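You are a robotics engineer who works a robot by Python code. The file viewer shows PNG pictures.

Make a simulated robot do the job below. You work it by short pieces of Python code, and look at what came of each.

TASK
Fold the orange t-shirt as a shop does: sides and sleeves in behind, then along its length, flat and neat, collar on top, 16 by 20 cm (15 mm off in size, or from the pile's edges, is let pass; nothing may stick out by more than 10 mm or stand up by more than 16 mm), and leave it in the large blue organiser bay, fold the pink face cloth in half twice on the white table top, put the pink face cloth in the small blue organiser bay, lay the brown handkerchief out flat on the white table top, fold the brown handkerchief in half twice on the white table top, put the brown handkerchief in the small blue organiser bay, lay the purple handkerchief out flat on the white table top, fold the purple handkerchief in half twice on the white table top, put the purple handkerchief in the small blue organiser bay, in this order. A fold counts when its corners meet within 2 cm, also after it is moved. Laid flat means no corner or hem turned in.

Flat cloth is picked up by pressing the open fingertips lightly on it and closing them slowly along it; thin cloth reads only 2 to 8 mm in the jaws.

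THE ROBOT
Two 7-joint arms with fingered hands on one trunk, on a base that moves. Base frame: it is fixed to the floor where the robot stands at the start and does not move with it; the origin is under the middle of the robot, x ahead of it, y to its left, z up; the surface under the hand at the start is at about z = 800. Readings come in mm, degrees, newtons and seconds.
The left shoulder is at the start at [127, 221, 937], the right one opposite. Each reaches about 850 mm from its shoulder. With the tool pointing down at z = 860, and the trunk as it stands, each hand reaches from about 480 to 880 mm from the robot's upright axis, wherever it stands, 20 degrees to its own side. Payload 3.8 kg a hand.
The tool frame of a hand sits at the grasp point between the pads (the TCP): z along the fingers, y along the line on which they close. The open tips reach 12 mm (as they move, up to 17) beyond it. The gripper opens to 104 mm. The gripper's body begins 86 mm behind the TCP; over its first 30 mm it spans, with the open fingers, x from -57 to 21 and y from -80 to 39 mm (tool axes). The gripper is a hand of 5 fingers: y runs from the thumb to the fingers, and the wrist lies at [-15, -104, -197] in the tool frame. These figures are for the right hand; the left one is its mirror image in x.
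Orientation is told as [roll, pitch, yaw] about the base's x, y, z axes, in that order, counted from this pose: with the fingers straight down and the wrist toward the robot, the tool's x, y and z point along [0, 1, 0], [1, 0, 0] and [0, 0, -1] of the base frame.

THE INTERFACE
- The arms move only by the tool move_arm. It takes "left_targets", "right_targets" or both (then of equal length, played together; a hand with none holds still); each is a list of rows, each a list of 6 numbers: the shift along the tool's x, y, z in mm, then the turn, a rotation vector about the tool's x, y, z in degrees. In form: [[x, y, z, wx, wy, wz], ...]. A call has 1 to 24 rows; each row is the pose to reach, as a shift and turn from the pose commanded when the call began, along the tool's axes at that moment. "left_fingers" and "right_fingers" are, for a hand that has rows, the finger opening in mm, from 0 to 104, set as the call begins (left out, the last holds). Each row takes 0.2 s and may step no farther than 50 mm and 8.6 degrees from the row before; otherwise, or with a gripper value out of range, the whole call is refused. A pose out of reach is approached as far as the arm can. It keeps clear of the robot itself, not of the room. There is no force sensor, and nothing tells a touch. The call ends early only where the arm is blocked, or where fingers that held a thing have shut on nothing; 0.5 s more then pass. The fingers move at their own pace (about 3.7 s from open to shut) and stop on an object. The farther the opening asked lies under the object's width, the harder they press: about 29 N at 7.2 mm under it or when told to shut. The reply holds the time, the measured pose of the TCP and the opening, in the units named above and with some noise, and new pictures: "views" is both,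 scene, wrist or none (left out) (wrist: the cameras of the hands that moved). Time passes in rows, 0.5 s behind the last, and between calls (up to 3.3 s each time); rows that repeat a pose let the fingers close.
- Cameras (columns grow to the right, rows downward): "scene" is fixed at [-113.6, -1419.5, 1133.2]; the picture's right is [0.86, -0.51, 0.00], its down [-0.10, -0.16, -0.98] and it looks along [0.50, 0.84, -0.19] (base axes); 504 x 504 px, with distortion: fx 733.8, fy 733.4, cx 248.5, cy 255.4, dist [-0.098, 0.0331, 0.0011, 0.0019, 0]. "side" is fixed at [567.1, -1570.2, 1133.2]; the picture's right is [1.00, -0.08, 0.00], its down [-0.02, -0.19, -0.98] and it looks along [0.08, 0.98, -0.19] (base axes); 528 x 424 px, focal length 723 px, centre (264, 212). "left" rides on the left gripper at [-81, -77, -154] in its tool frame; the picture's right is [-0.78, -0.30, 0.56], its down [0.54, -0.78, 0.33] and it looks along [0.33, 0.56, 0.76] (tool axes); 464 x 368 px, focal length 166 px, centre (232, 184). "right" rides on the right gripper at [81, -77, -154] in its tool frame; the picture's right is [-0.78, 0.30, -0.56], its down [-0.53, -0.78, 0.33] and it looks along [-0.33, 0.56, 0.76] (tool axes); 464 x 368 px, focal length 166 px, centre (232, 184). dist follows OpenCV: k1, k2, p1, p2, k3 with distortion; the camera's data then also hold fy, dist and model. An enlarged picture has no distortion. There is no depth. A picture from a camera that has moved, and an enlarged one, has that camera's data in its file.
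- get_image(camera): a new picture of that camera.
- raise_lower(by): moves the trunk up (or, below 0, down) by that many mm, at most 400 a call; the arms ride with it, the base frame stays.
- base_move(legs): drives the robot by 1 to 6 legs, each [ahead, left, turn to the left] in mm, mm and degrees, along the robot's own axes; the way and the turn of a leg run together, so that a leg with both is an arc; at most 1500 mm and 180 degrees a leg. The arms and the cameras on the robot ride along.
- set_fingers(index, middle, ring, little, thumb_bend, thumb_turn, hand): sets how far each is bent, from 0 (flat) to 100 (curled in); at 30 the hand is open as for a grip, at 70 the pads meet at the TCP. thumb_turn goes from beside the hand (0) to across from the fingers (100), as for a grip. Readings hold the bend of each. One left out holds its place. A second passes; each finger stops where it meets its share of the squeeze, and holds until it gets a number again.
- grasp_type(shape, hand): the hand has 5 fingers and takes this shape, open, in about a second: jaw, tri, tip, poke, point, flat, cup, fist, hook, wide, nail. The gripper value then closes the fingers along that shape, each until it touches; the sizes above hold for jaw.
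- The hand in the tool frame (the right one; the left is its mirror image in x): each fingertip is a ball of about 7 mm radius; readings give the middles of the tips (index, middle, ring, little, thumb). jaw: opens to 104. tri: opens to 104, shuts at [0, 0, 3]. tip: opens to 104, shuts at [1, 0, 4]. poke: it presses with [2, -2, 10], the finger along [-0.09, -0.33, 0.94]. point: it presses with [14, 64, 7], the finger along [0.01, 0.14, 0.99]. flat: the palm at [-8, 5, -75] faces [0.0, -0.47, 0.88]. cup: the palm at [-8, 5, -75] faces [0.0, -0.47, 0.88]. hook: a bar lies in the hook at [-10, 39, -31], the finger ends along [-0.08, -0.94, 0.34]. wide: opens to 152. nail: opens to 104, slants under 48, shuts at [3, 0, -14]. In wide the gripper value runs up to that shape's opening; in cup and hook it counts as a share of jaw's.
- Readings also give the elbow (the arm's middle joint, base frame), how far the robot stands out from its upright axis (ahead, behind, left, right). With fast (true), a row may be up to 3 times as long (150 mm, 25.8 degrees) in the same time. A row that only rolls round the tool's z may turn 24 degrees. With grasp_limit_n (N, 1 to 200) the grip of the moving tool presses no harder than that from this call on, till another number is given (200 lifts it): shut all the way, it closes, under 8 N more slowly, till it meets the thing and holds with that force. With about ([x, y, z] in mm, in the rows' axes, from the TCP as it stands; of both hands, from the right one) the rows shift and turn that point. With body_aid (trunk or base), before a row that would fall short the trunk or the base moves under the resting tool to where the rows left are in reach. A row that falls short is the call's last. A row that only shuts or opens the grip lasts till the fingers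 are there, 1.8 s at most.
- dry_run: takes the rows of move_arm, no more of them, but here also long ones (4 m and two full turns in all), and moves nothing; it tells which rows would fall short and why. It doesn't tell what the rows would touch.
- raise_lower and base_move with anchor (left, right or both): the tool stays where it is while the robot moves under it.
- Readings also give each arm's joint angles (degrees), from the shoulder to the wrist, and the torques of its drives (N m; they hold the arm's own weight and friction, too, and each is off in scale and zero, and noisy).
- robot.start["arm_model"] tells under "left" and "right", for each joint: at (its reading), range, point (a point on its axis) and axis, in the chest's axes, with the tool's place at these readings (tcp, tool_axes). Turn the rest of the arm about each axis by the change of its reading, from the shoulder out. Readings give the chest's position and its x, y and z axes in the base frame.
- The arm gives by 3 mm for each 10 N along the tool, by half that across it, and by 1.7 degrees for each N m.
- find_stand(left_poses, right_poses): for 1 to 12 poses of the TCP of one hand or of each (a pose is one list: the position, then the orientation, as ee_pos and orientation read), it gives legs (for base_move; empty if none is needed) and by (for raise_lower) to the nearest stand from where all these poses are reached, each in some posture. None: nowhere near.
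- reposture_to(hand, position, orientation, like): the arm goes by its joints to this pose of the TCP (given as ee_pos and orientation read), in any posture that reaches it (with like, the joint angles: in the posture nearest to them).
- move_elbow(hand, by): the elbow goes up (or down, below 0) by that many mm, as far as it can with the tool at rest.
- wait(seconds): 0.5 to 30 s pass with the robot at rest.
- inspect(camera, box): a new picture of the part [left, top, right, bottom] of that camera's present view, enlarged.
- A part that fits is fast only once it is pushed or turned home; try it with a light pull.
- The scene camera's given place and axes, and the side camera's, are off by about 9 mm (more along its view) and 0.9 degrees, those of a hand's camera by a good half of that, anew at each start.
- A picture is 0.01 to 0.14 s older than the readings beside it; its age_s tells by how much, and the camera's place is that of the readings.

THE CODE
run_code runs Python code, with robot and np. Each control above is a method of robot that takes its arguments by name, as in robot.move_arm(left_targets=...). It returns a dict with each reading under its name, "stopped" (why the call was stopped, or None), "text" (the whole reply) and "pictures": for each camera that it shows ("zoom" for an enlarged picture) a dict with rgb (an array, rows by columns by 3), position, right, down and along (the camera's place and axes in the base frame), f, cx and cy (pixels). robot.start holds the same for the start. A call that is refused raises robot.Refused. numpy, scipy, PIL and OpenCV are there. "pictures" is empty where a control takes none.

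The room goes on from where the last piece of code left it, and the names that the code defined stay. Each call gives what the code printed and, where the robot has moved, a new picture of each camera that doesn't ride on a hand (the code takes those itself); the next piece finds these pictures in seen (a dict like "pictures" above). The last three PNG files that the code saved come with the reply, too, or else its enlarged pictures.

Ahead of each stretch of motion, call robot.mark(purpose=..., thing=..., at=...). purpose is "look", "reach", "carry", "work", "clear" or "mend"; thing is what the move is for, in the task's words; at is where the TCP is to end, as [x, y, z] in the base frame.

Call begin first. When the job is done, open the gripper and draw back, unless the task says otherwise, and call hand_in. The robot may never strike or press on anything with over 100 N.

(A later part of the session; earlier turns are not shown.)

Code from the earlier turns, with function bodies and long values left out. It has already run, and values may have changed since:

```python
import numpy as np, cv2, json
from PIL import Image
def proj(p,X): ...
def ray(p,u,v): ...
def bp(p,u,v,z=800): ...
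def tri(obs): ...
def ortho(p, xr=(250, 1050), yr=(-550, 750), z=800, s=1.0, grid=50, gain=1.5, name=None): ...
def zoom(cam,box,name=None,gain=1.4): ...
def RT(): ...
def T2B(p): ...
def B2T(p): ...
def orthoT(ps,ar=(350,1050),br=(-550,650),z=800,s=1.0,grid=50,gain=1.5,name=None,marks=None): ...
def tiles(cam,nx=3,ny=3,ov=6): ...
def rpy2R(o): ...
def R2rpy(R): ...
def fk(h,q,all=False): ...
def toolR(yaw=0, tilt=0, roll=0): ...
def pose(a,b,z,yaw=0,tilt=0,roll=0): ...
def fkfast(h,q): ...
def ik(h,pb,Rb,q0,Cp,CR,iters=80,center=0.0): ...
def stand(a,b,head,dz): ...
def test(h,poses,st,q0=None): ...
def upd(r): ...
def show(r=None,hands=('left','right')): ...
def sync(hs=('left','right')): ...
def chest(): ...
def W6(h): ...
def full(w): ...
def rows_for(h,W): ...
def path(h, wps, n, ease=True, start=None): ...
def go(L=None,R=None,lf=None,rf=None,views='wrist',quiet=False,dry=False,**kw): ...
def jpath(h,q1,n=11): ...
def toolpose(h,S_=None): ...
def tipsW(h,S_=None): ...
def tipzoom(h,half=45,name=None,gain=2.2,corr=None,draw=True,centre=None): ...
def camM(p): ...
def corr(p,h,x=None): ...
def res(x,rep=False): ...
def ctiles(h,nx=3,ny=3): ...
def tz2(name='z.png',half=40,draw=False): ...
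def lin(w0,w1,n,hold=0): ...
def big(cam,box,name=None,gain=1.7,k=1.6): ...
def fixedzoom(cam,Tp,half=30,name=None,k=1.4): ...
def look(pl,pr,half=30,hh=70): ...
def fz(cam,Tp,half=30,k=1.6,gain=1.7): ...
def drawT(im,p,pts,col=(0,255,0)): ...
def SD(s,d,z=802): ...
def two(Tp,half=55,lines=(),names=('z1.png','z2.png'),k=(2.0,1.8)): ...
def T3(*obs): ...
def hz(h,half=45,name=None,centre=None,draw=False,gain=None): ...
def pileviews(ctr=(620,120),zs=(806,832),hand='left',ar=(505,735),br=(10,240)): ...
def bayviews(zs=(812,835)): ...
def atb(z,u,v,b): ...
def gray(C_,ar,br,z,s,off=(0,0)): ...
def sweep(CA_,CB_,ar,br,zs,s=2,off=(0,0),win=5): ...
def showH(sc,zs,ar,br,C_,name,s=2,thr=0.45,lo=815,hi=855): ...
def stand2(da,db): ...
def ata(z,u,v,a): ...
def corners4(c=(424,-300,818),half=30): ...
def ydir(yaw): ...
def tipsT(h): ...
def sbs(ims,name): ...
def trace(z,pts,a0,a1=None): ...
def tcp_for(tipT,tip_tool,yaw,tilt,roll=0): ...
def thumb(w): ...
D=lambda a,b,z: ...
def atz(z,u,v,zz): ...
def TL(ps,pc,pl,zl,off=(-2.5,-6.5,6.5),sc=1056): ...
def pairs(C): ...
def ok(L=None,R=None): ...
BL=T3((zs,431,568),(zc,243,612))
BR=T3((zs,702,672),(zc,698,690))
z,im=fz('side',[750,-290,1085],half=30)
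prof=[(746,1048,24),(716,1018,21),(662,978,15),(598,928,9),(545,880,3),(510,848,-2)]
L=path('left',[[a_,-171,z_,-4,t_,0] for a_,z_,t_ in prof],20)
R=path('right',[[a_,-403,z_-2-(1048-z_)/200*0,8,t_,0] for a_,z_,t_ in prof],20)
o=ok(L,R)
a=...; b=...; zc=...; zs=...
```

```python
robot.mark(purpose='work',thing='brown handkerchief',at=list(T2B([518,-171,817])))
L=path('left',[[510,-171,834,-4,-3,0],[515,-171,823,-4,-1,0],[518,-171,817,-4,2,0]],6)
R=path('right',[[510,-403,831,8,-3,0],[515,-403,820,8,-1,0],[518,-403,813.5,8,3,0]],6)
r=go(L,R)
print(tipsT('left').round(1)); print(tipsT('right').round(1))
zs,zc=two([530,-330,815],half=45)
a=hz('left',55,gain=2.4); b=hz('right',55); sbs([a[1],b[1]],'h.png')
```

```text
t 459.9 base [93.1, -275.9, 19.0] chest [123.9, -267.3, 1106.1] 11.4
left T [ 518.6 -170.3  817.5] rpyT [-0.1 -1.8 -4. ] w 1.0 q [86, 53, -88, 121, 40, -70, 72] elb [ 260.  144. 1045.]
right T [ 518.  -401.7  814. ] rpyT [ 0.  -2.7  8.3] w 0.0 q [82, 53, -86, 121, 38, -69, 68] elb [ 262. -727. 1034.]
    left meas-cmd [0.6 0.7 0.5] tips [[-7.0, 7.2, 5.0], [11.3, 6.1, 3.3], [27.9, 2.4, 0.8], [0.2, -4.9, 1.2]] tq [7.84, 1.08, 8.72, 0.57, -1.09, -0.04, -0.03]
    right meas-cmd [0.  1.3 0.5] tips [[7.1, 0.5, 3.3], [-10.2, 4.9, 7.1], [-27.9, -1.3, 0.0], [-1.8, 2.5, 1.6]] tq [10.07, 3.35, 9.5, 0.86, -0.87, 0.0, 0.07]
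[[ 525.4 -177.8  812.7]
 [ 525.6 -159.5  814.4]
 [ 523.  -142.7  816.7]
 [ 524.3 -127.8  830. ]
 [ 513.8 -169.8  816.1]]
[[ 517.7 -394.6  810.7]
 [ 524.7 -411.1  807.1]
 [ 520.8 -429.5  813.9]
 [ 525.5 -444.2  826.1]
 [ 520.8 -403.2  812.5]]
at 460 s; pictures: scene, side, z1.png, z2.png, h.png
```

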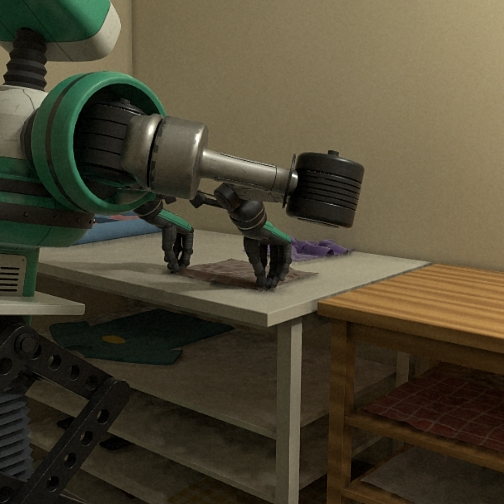

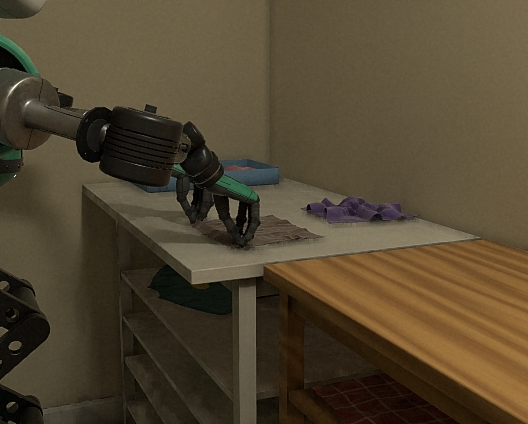

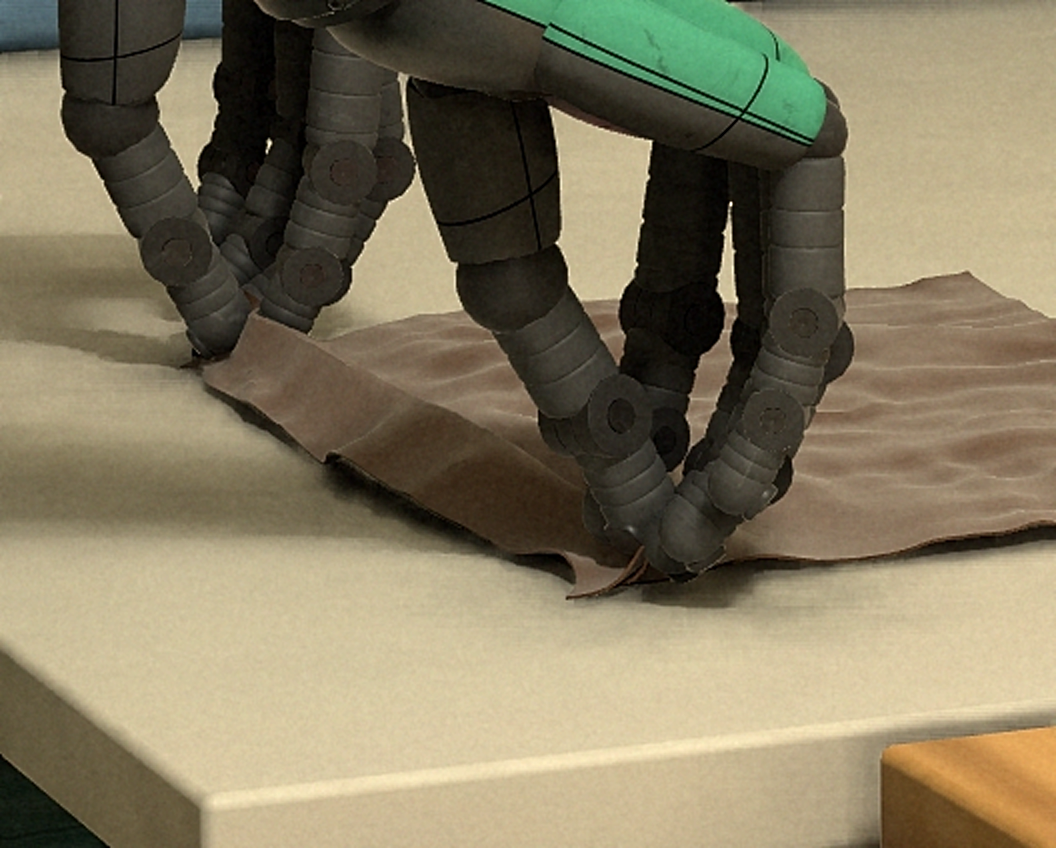

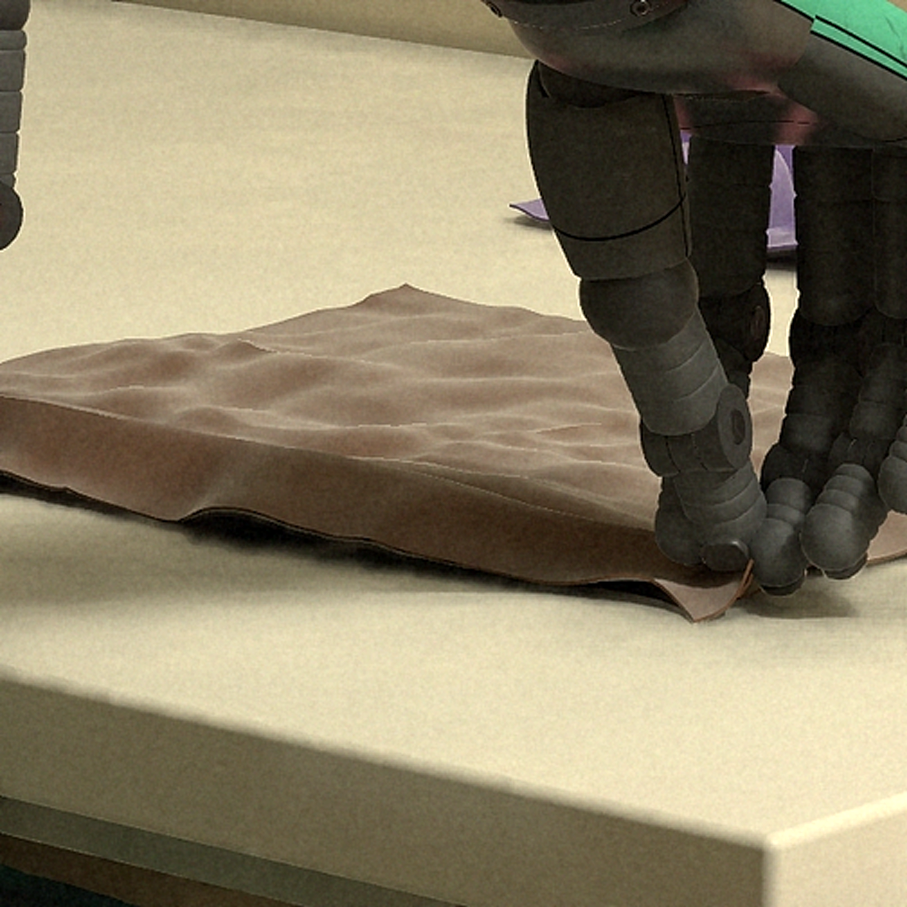

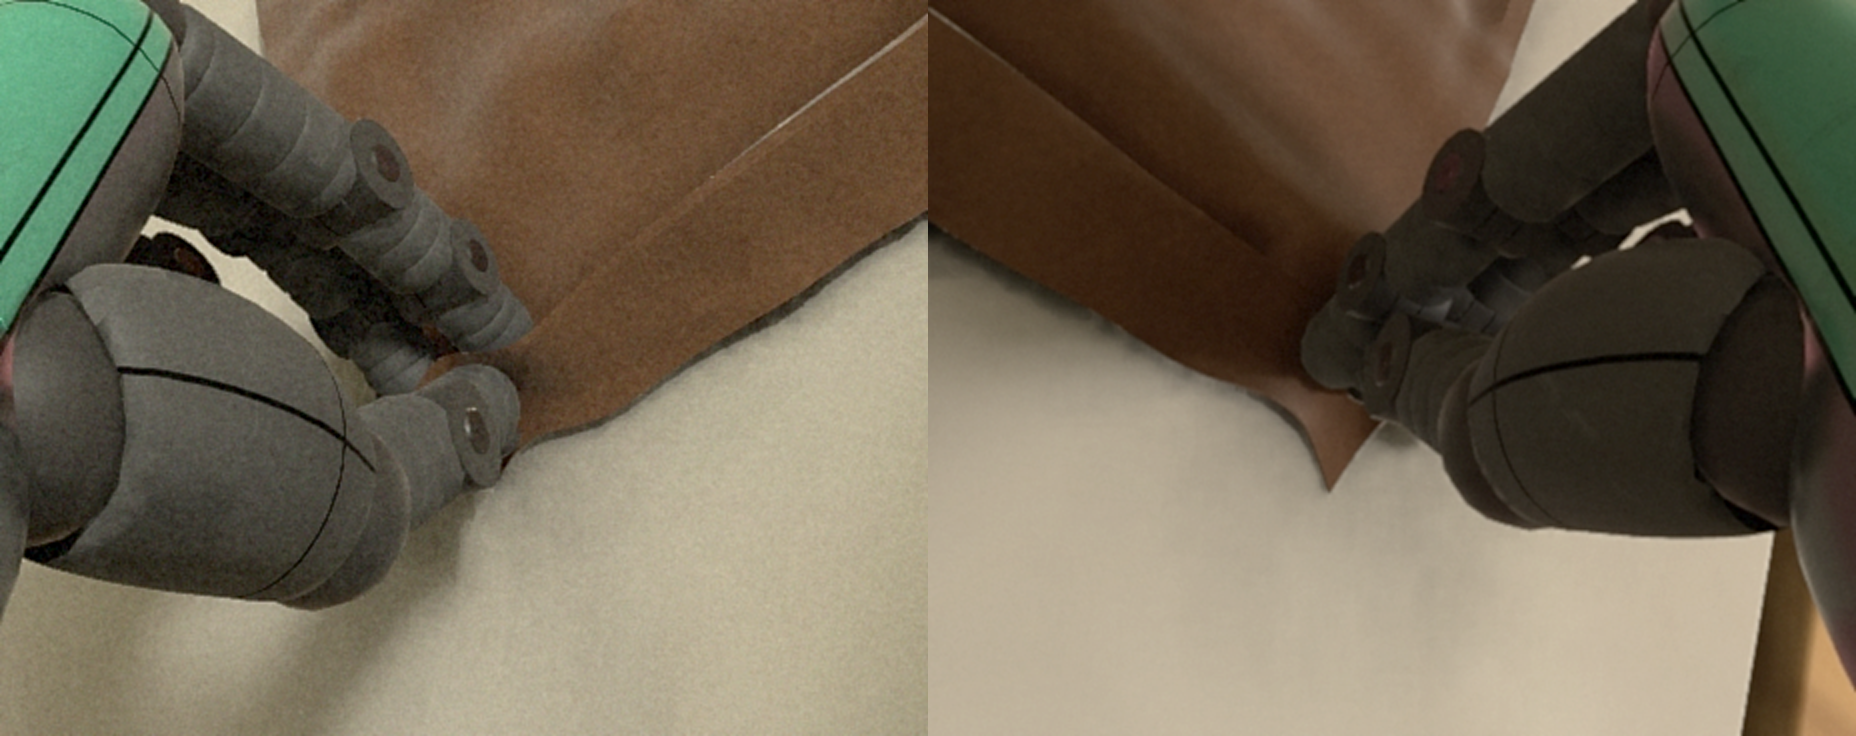

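```python
robot.mark(purpose='work',thing='brown handkerchief',at=list(T2B([506,-170,817])))
L=[[518,-171,815.5,-4,5,0],[516,-171,815.3,-4,8,0],[513,-170.5,816.0,-4,9,0],[509.5,-170,816.8,-4,9,0],[506,-169.5,817,-4,9,0]]
R=[[518,-402,811.5,8,6,0],[516,-402,809.5,8,9,0],[513,-402.5,810,8,9,0],[509.5,-403,810.8,8,9,0],[506,-403.5,811,8,9,0]]
r=go(L,R,lf=24,rf=24)
print(tipsT('left').round(1)); print(tipsT('right').round(1))
zs,zc=two([530,-330,815],half=45)
a=hz('left',55,gain=2.4); b=hz('right',55); sbs([a[1],b[1]],'h.png')
```

```text
t 461.3 base [93.1, -275.9, 19.0] chest [124.1, -266.9, 1104.9] 11.4
left T [ 506.5 -168.9  818.6] rpyT [-0.2 -9.  -4. ] w 27.4 q [85, 56, -91, 127, 28, -70, 79] elb [ 246.  156. 1042.]
right T [ 506.9 -402.9  813.3] rpyT [ 0.1 -9.3  7.9] w 27.2 q [79, 56, -86, 127, 26, -68, 75] elb [ 247. -738. 1027.]
    left meas-cmd [0.5 0.6 1.6] tips [[-5.3, 19.4, 4.2], [10.7, 19.1, 3.6], [28.0, 19.1, 0.2], [-0.5, -21.7, 3.5]] tq [6.04, 1.16, 6.1, 0.99, 0.15, -0.04, -0.04]
    right meas-cmd [0.9 0.6 2.3] tips [[5.9, 18.9, 4.5], [-11.1, 19.3, 3.7], [-27.7, 20.5, 0.2], [0.1, -20.0, 1.9]] tq [8.0, 3.06, 7.47, 2.75, -0.09, -0.01, -0.07]
[[ 525.9 -175.6  817.5]
 [ 526.6 -159.6  818. ]
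 [ 527.3 -142.3  821.3]
 [ 527.9 -127.   833.9]
 [ 485.6 -168.   811.8]]
[[ 525.2 -394.3  811.9]
 [ 527.8 -411.2  812.7]
 [ 530.7 -427.5  816.4]
 [ 532.  -441.7  828.6]
 [ 487.6 -405.4  808.2]]
at 461 s; pictures: scene, side, z1.png, z2.png, h.png
```

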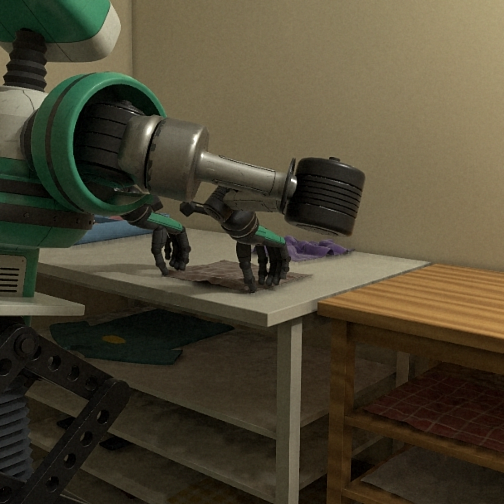

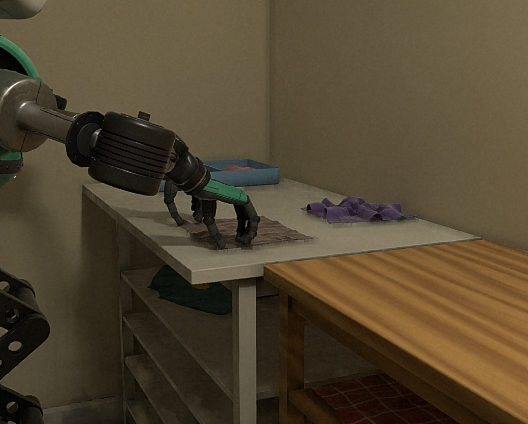

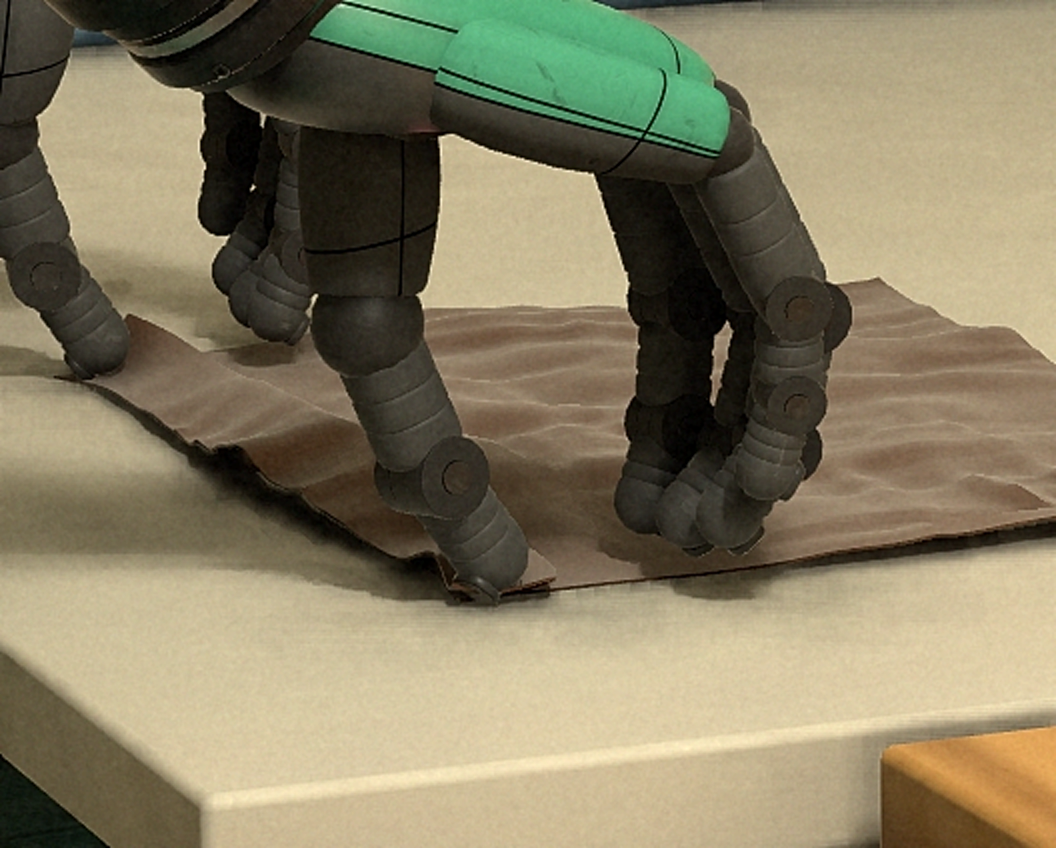

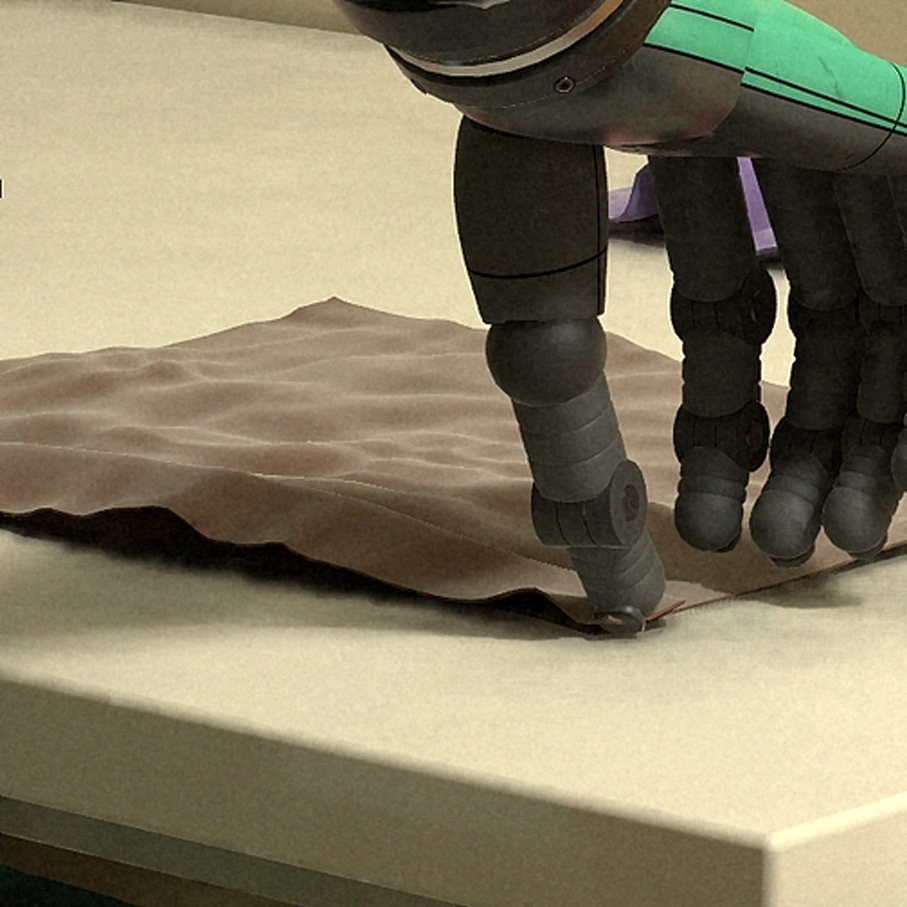

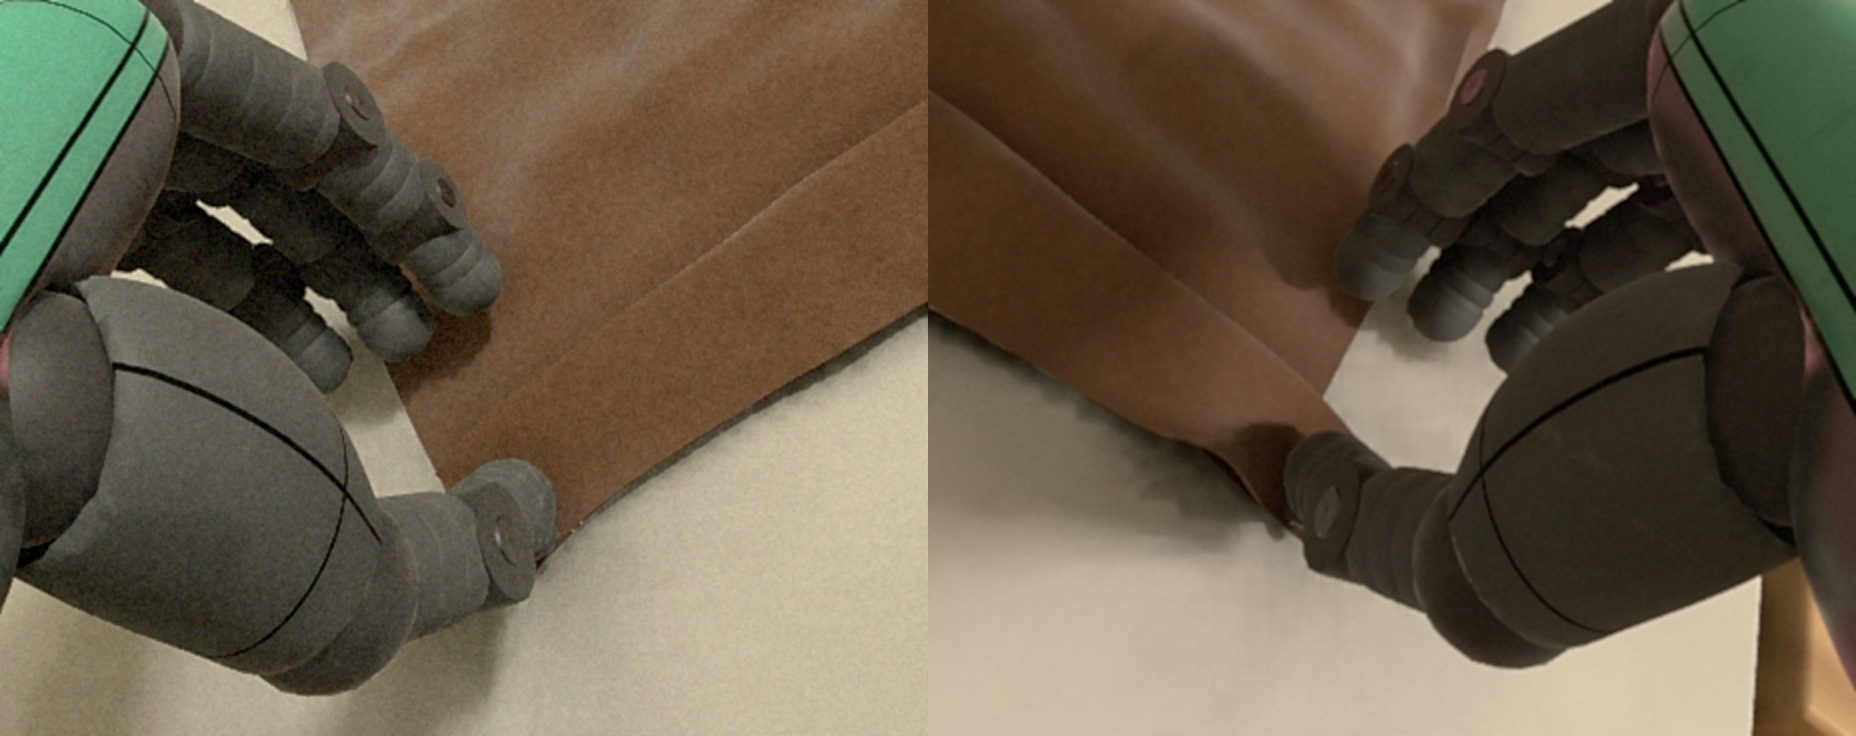

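```python
z1,i1=fz('side',[492,-405,806],half=14,k=1.3,gain=2.2); z2,i2=fz('scene',[492,-405,806],half=14,k=1.3,gain=2.2); sbs([i1,i2],'z1.png')
z3,i3=fz('side',[492,-168,806],half=14,k=1.3,gain=2.2); z4,i4=fz('scene',[492,-168,806],half=14,k=1.3,gain=2.2); sbs([i3,i4],'z2.png')
```

```text
at 461 s; pictures: z1.png, z2.png
```

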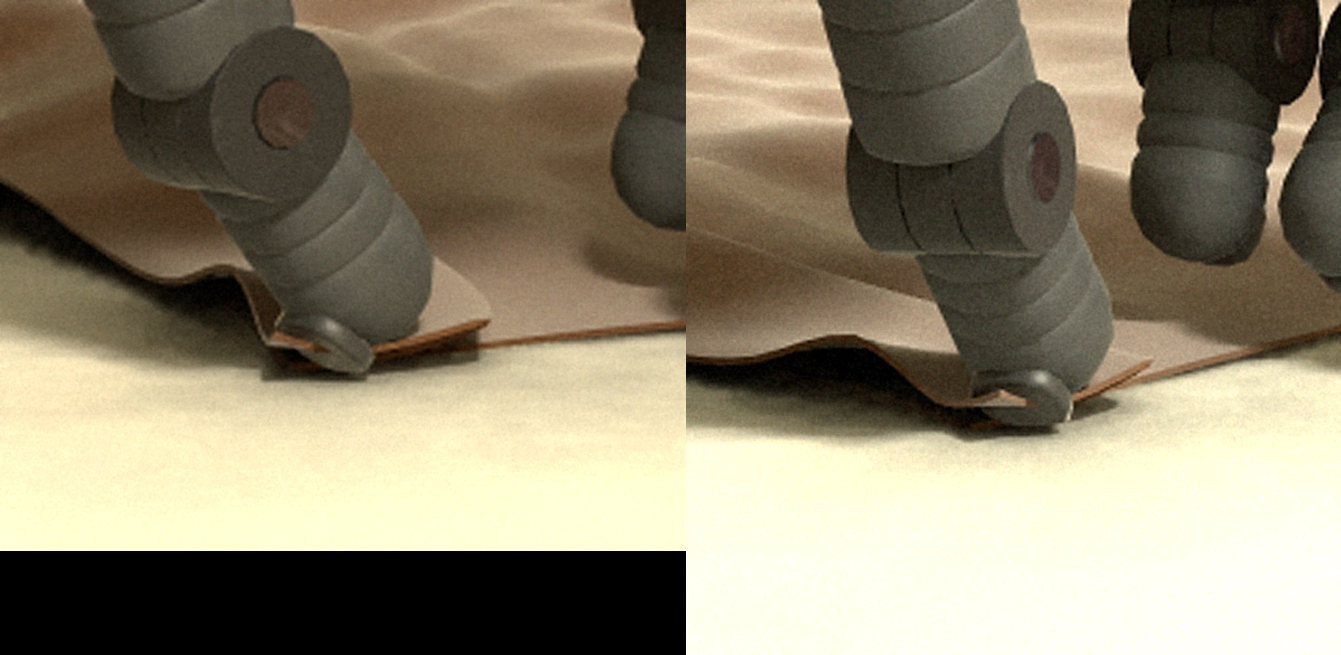

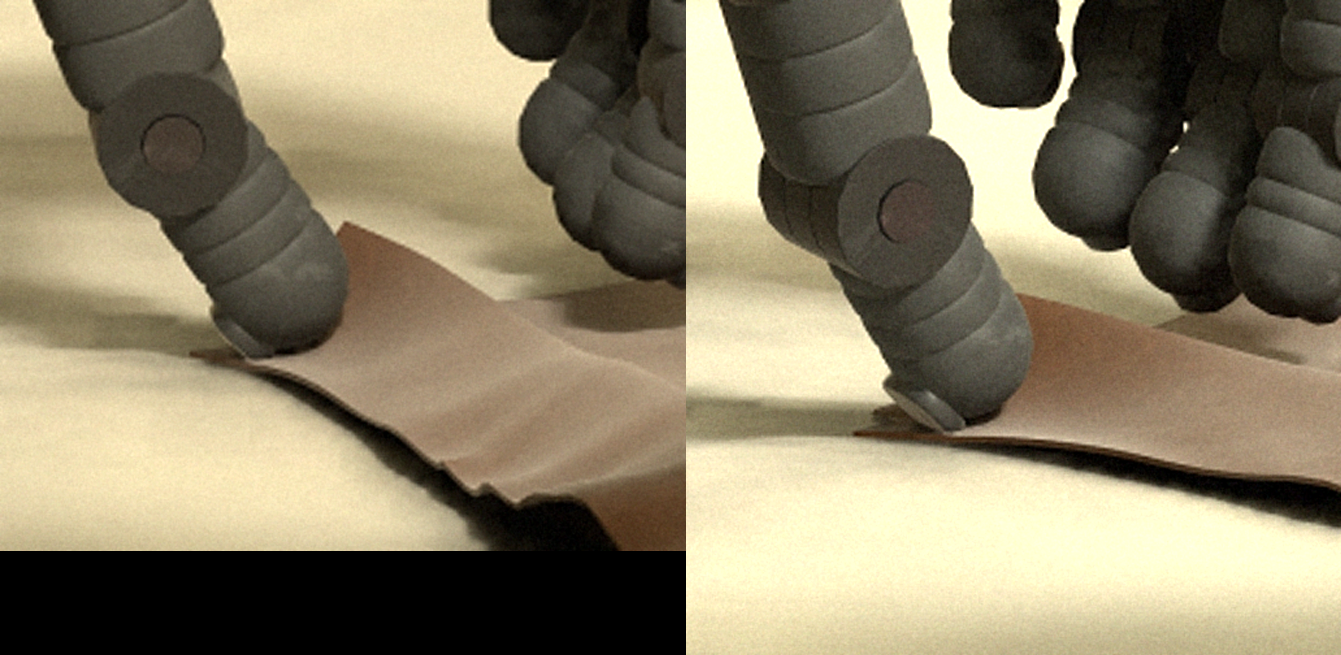

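```python
robot.mark(purpose='clear',thing='brown handkerchief',at=list(T2B([508,-169,850])))
L=path('left',[[505,-169.5,826,-4,8,0],[508,-169,850,-3,4,0]],4)
R=path('right',[[505,-403.5,820,8,8,0],[508,-403,845,6,4,0]],4)
r=go(L,R,quiet=True)
zs,zc=two([530,-300,815],half=50)
a=hz('left',75,gain=2.4); b=hz('right',75); sbs([a[1],b[1]],'h.png')
```

```text
at 463 s; pictures: scene, side, z1.png, z2.png, h.png
```

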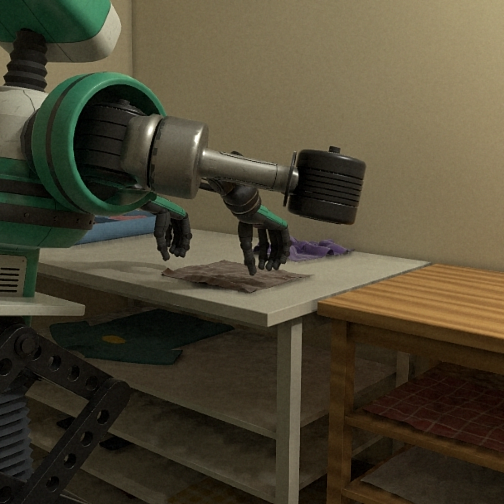

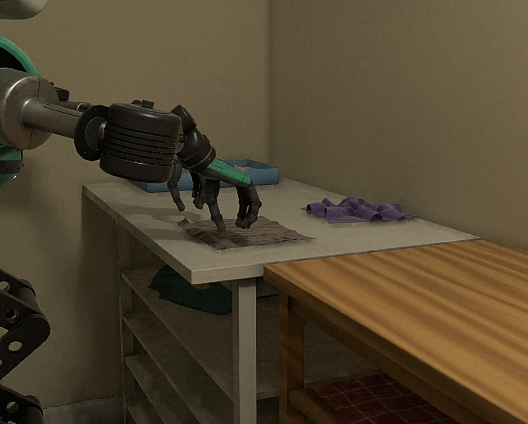

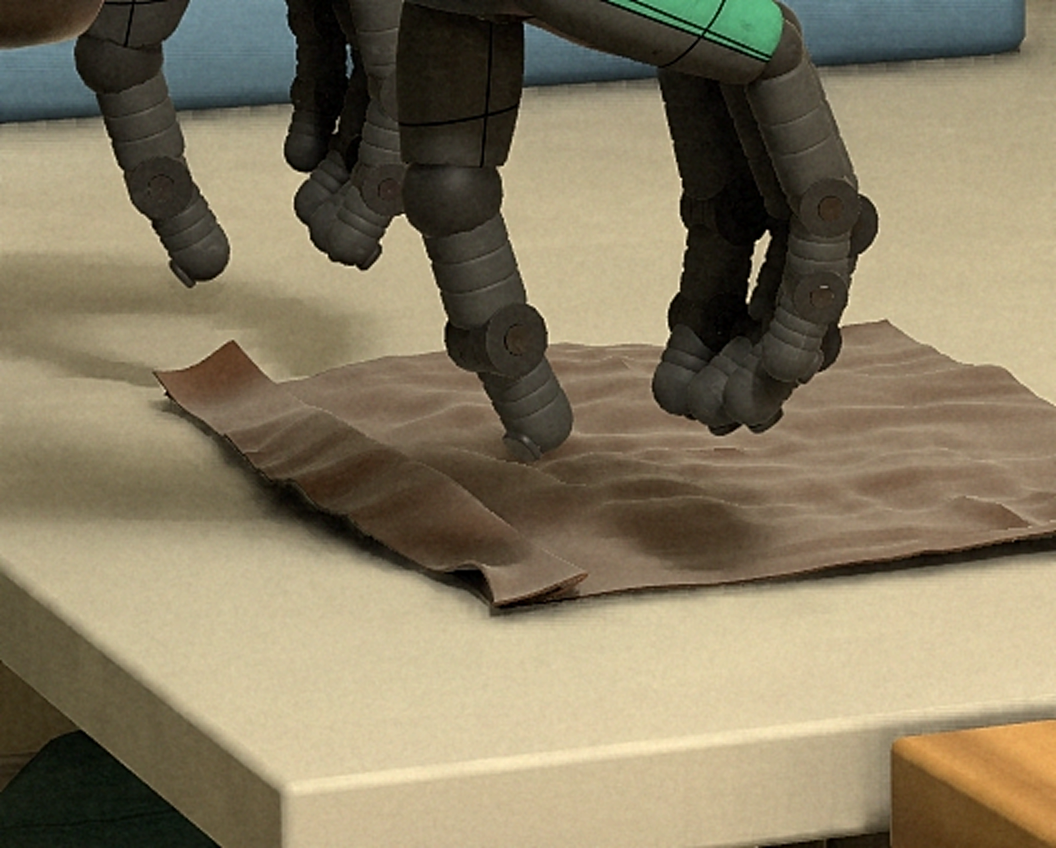

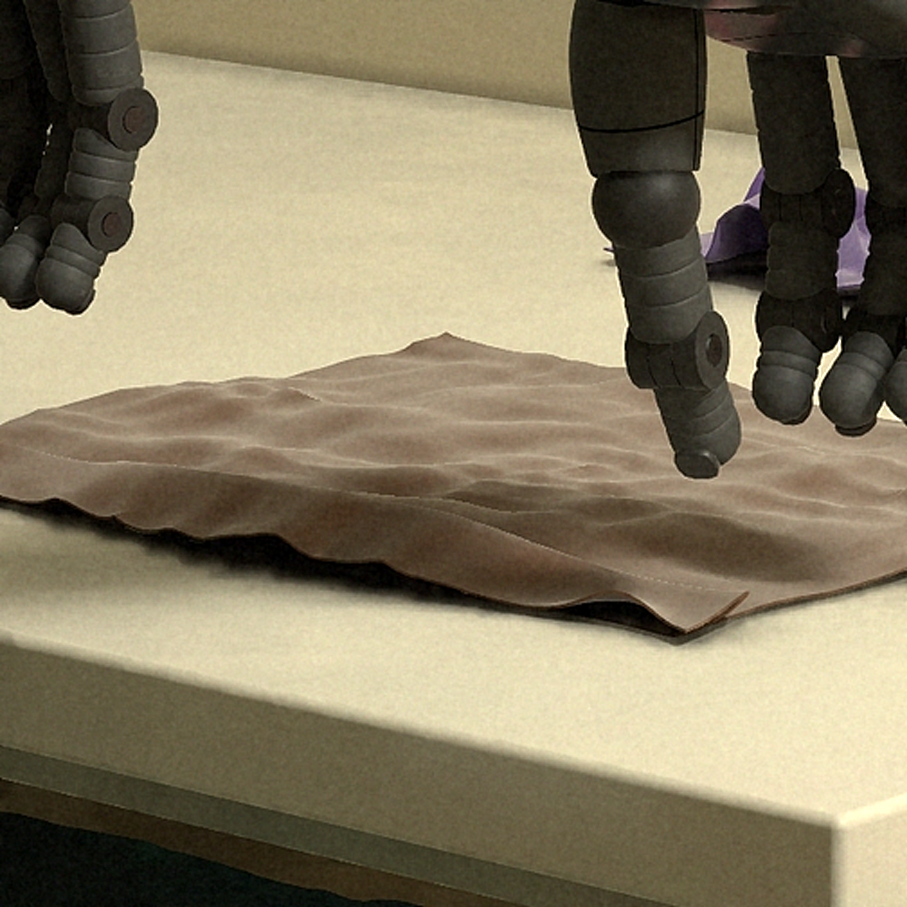

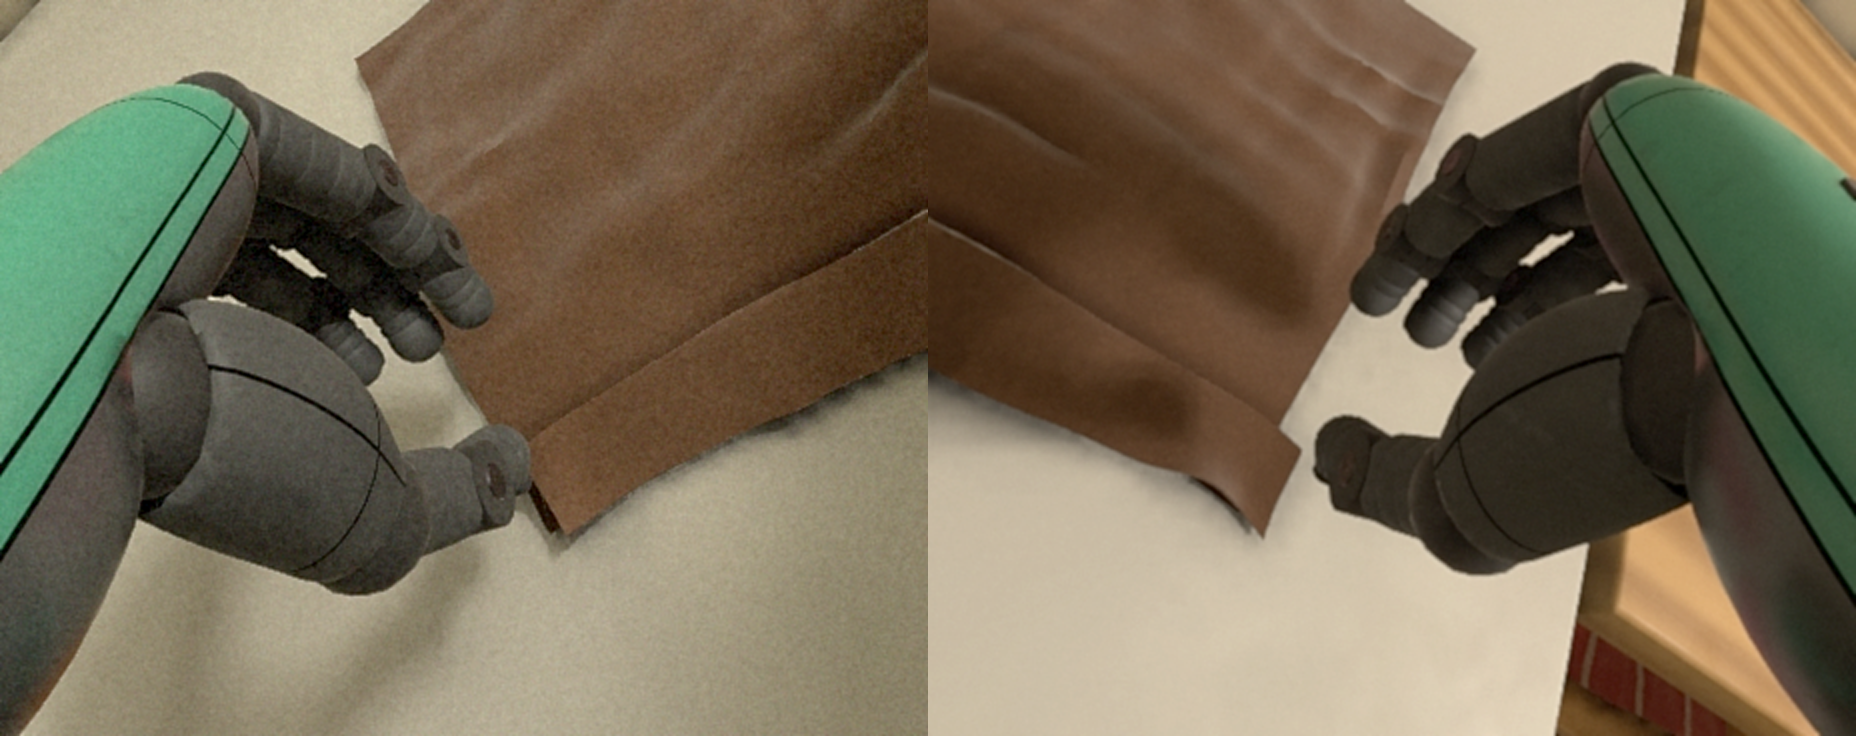

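```python
tl=ctiles('left'); tr=ctiles('right')
i1=orthoT(tl,(440,720),(-340,-120),z=810,s=3.4,grid=20,gain=2.4); i2=orthoT(tr,(440,720),(-450,-230),z=805,s=3.4,grid=20,gain=2.2); sbs([i1,i2],'o.png')
```

```text
at 463 s; pictures: o.png
```

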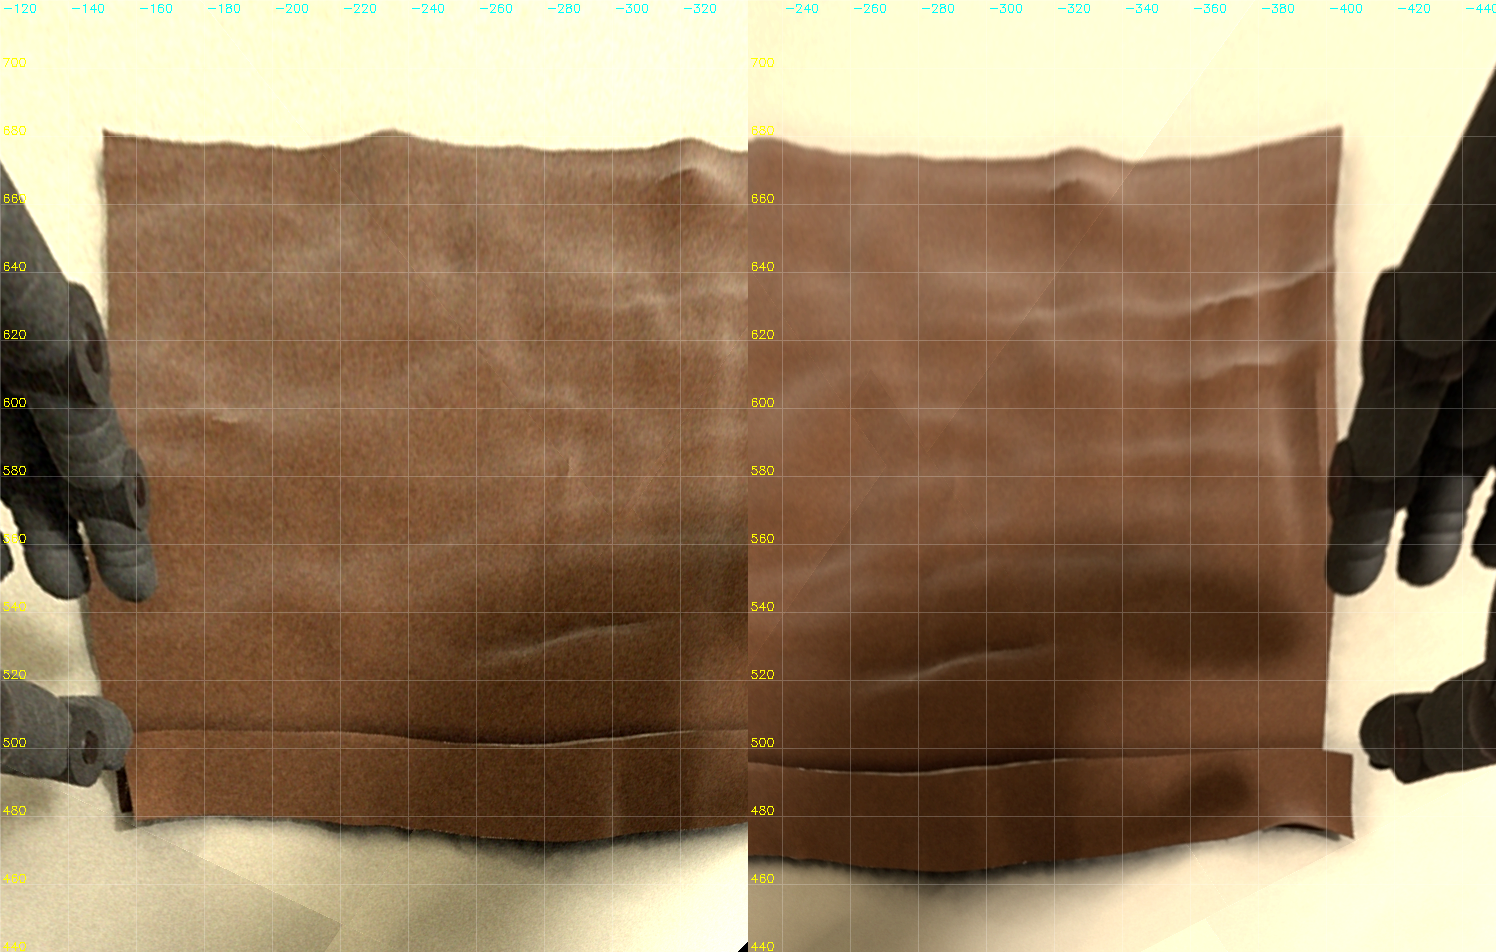

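```python
wl=np.array(tcp_for([487,-170,811],thumb(26),-8,0)); wl[2]=814.3
wr=np.array(tcp_for([483,-390,806],thumb(26),8,0)); wr[2]=809.2
print(wl.round(1),wr.round(1))
robot.mark(purpose='mend',thing='brown handkerchief',at=list(T2B(wl[:3])))
L=path('left',[wl+D(0,0,16),wl],5); R=path('right',[wr+D(0,0,16),wr],5)
o=ok(L,R); print(o[0] or o[1])
if o[0]:
    r=go(L,R)
    print(tipsT('left').round(1)); print(tipsT('right').round(1))
    zs,zc=two([510,-330,815],half=45)
```

```text
[ 507.5 -173.2  814.3   -8.     0.     0. ] [ 503.5 -387.4  809.2    8.     0.     0. ]
True
t 464.0 base [93.1, -276.0, 19.0] chest [123.3, -267.0, 1105.7] 11.4
left T [ 507.5 -172.8  815.6] rpyT [ 0.1  0.  -7.9] w 24.2 q [86, 54, -89, 121, 42, -69, 68] elb [ 257.  147. 1046.]
right T [ 503.  -386.6  811. ] rpyT [-0.1 -0.4  8. ] w 23.7 q [82, 50, -86, 122, 39, -72, 70] elb [ 271. -717. 1030.]
    left meas-cmd [0.  0.3 1.3] tips [[-5.3, 19.4, 4.2], [10.7, 19.1, 3.6], [28.0, 19.1, 0.2], [-0.6, -20.2, 3.1]] tq [7.04, 0.41, 7.53, 0.7, -0.42, 0.15, -0.01]
    right meas-cmd [-0.5  0.8  1.8] tips [[5.9, 18.9, 4.5], [-11.1, 19.3, 3.7], [-27.7, 20.5, 0.2], [0.0, -21.0, 2.3]] tq [9.22, 2.46, 8.46, 2.25, -0.44, 0.21, 0.0]
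[[ 526.  -180.7  811.4]
 [ 527.9 -164.9  812. ]
 [ 530.2 -147.7  815.4]
 [ 533.8 -132.8  828.1]
 [ 487.4 -170.6  812.5]]
[[ 521.  -378.2  806.6]
 [ 523.7 -394.9  807.5]
 [ 527.2 -411.2  811. ]
 [ 530.4 -425.1  823.2]
 [ 482.3 -389.6  808.6]]
at 464 s; pictures: scene, side, z1.png, z2.png
```

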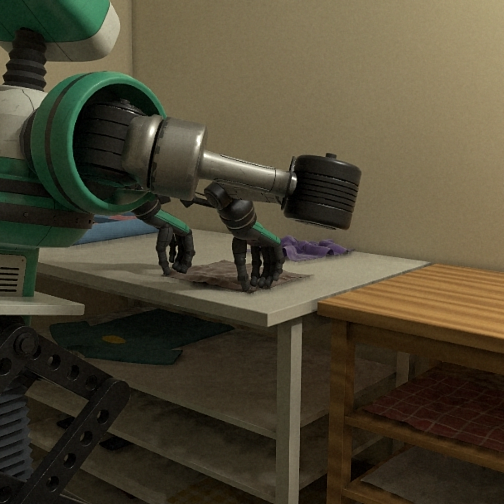

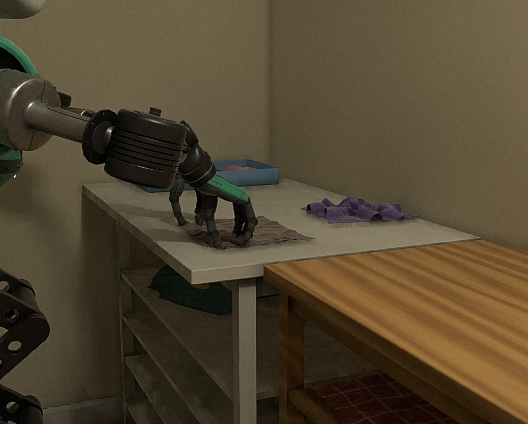

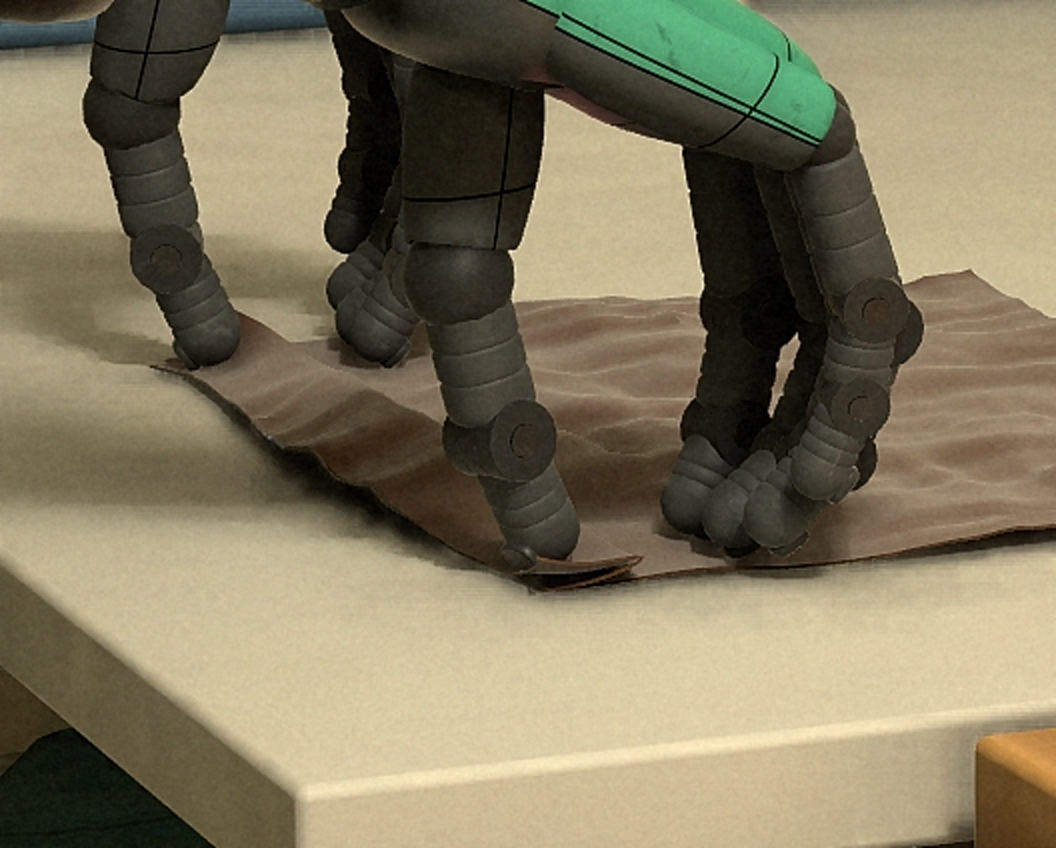

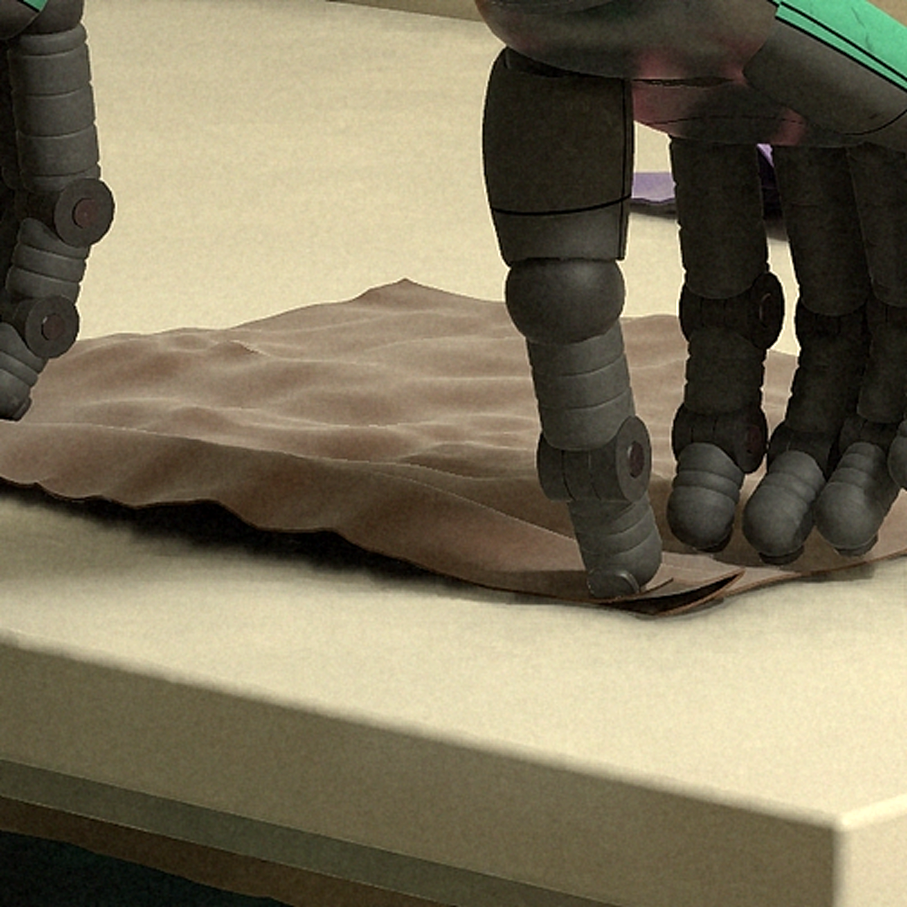

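```python
wl=W6('left'); wr=W6('right')
def seq(w,yaw,steps):
    out=[]
    for d,dz,t in steps:
        x=w-d*ydir(yaw); x[2]+=dz; x[4]=t; out.append(x)
    return out
st=[(1,-1.0,-3),(3.5,-1.2,-3),(6.5,-1.3,-2.5),(9.5,-1.5,-2),(12.5,-1.7,-1.5),(15,-1.9,-1)]
r=go(seq(wl,-8,st),seq(wr,8,st),lf=54,rf=54)
print(tipsT('left').round(1)); print(tipsT('right').round(1))
zs,zc=two([490,-330,815],half=45)
a=hz('left',65,gain=2.4); b=hz('right',65); sbs([a[1],b[1]],'h.png')
```

```text
t 465.6 base [93.2, -275.9, 19.0] chest [123.7, -267.0, 1105.3] 11.4
left T [ 494.3 -170.9  815.5] rpyT [-0.1  0.3 -8.2] w 55.7 q [87, 55, -90, 124, 42, -69, 69] elb [ 252.  153. 1050.]
right T [ 489.5 -388.3  810.3] rpyT [-0.3  0.6  8.2] w 55.4 q [82, 51, -85, 124, 40, -74, 70] elb [ 267. -721. 1029.]
    left meas-cmd [1.7 0.2 3.1] tips [[-5.8, 34.0, 3.3], [12.1, 35.1, 4.3], [27.7, 35.5, 0.2], [0.1, -34.7, 2.3]] tq [6.08, 0.61, 5.86, 0.76, 0.56, -0.11, -0.04]
    right meas-cmd [0.9 1.2 3. ] tips [[6.6, 34.4, 4.0], [-11.2, 36.4, 3.6], [-28.1, 34.8, -1.0], [0.0, -35.0, 3.3]] tq [8.45, 2.47, 7.13, 2.68, 0.34, -0.09, 0.06]
[[ 527.1 -181.5  812. ]
 [ 530.7 -164.   811. ]
 [ 533.4 -148.6  815.1]
 [ 537.8 -133.7  827.5]
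 [ 459.9 -165.9  813.4]]
[[ 522.6 -376.9  805.9]
 [ 527.1 -394.3  806.4]
 [ 528.  -411.2  811.1]
 [ 531.7 -424.6  822.8]
 [ 454.9 -393.3  807.4]]
at 466 s; pictures: scene, side, z1.png, z2.png, h.png
```

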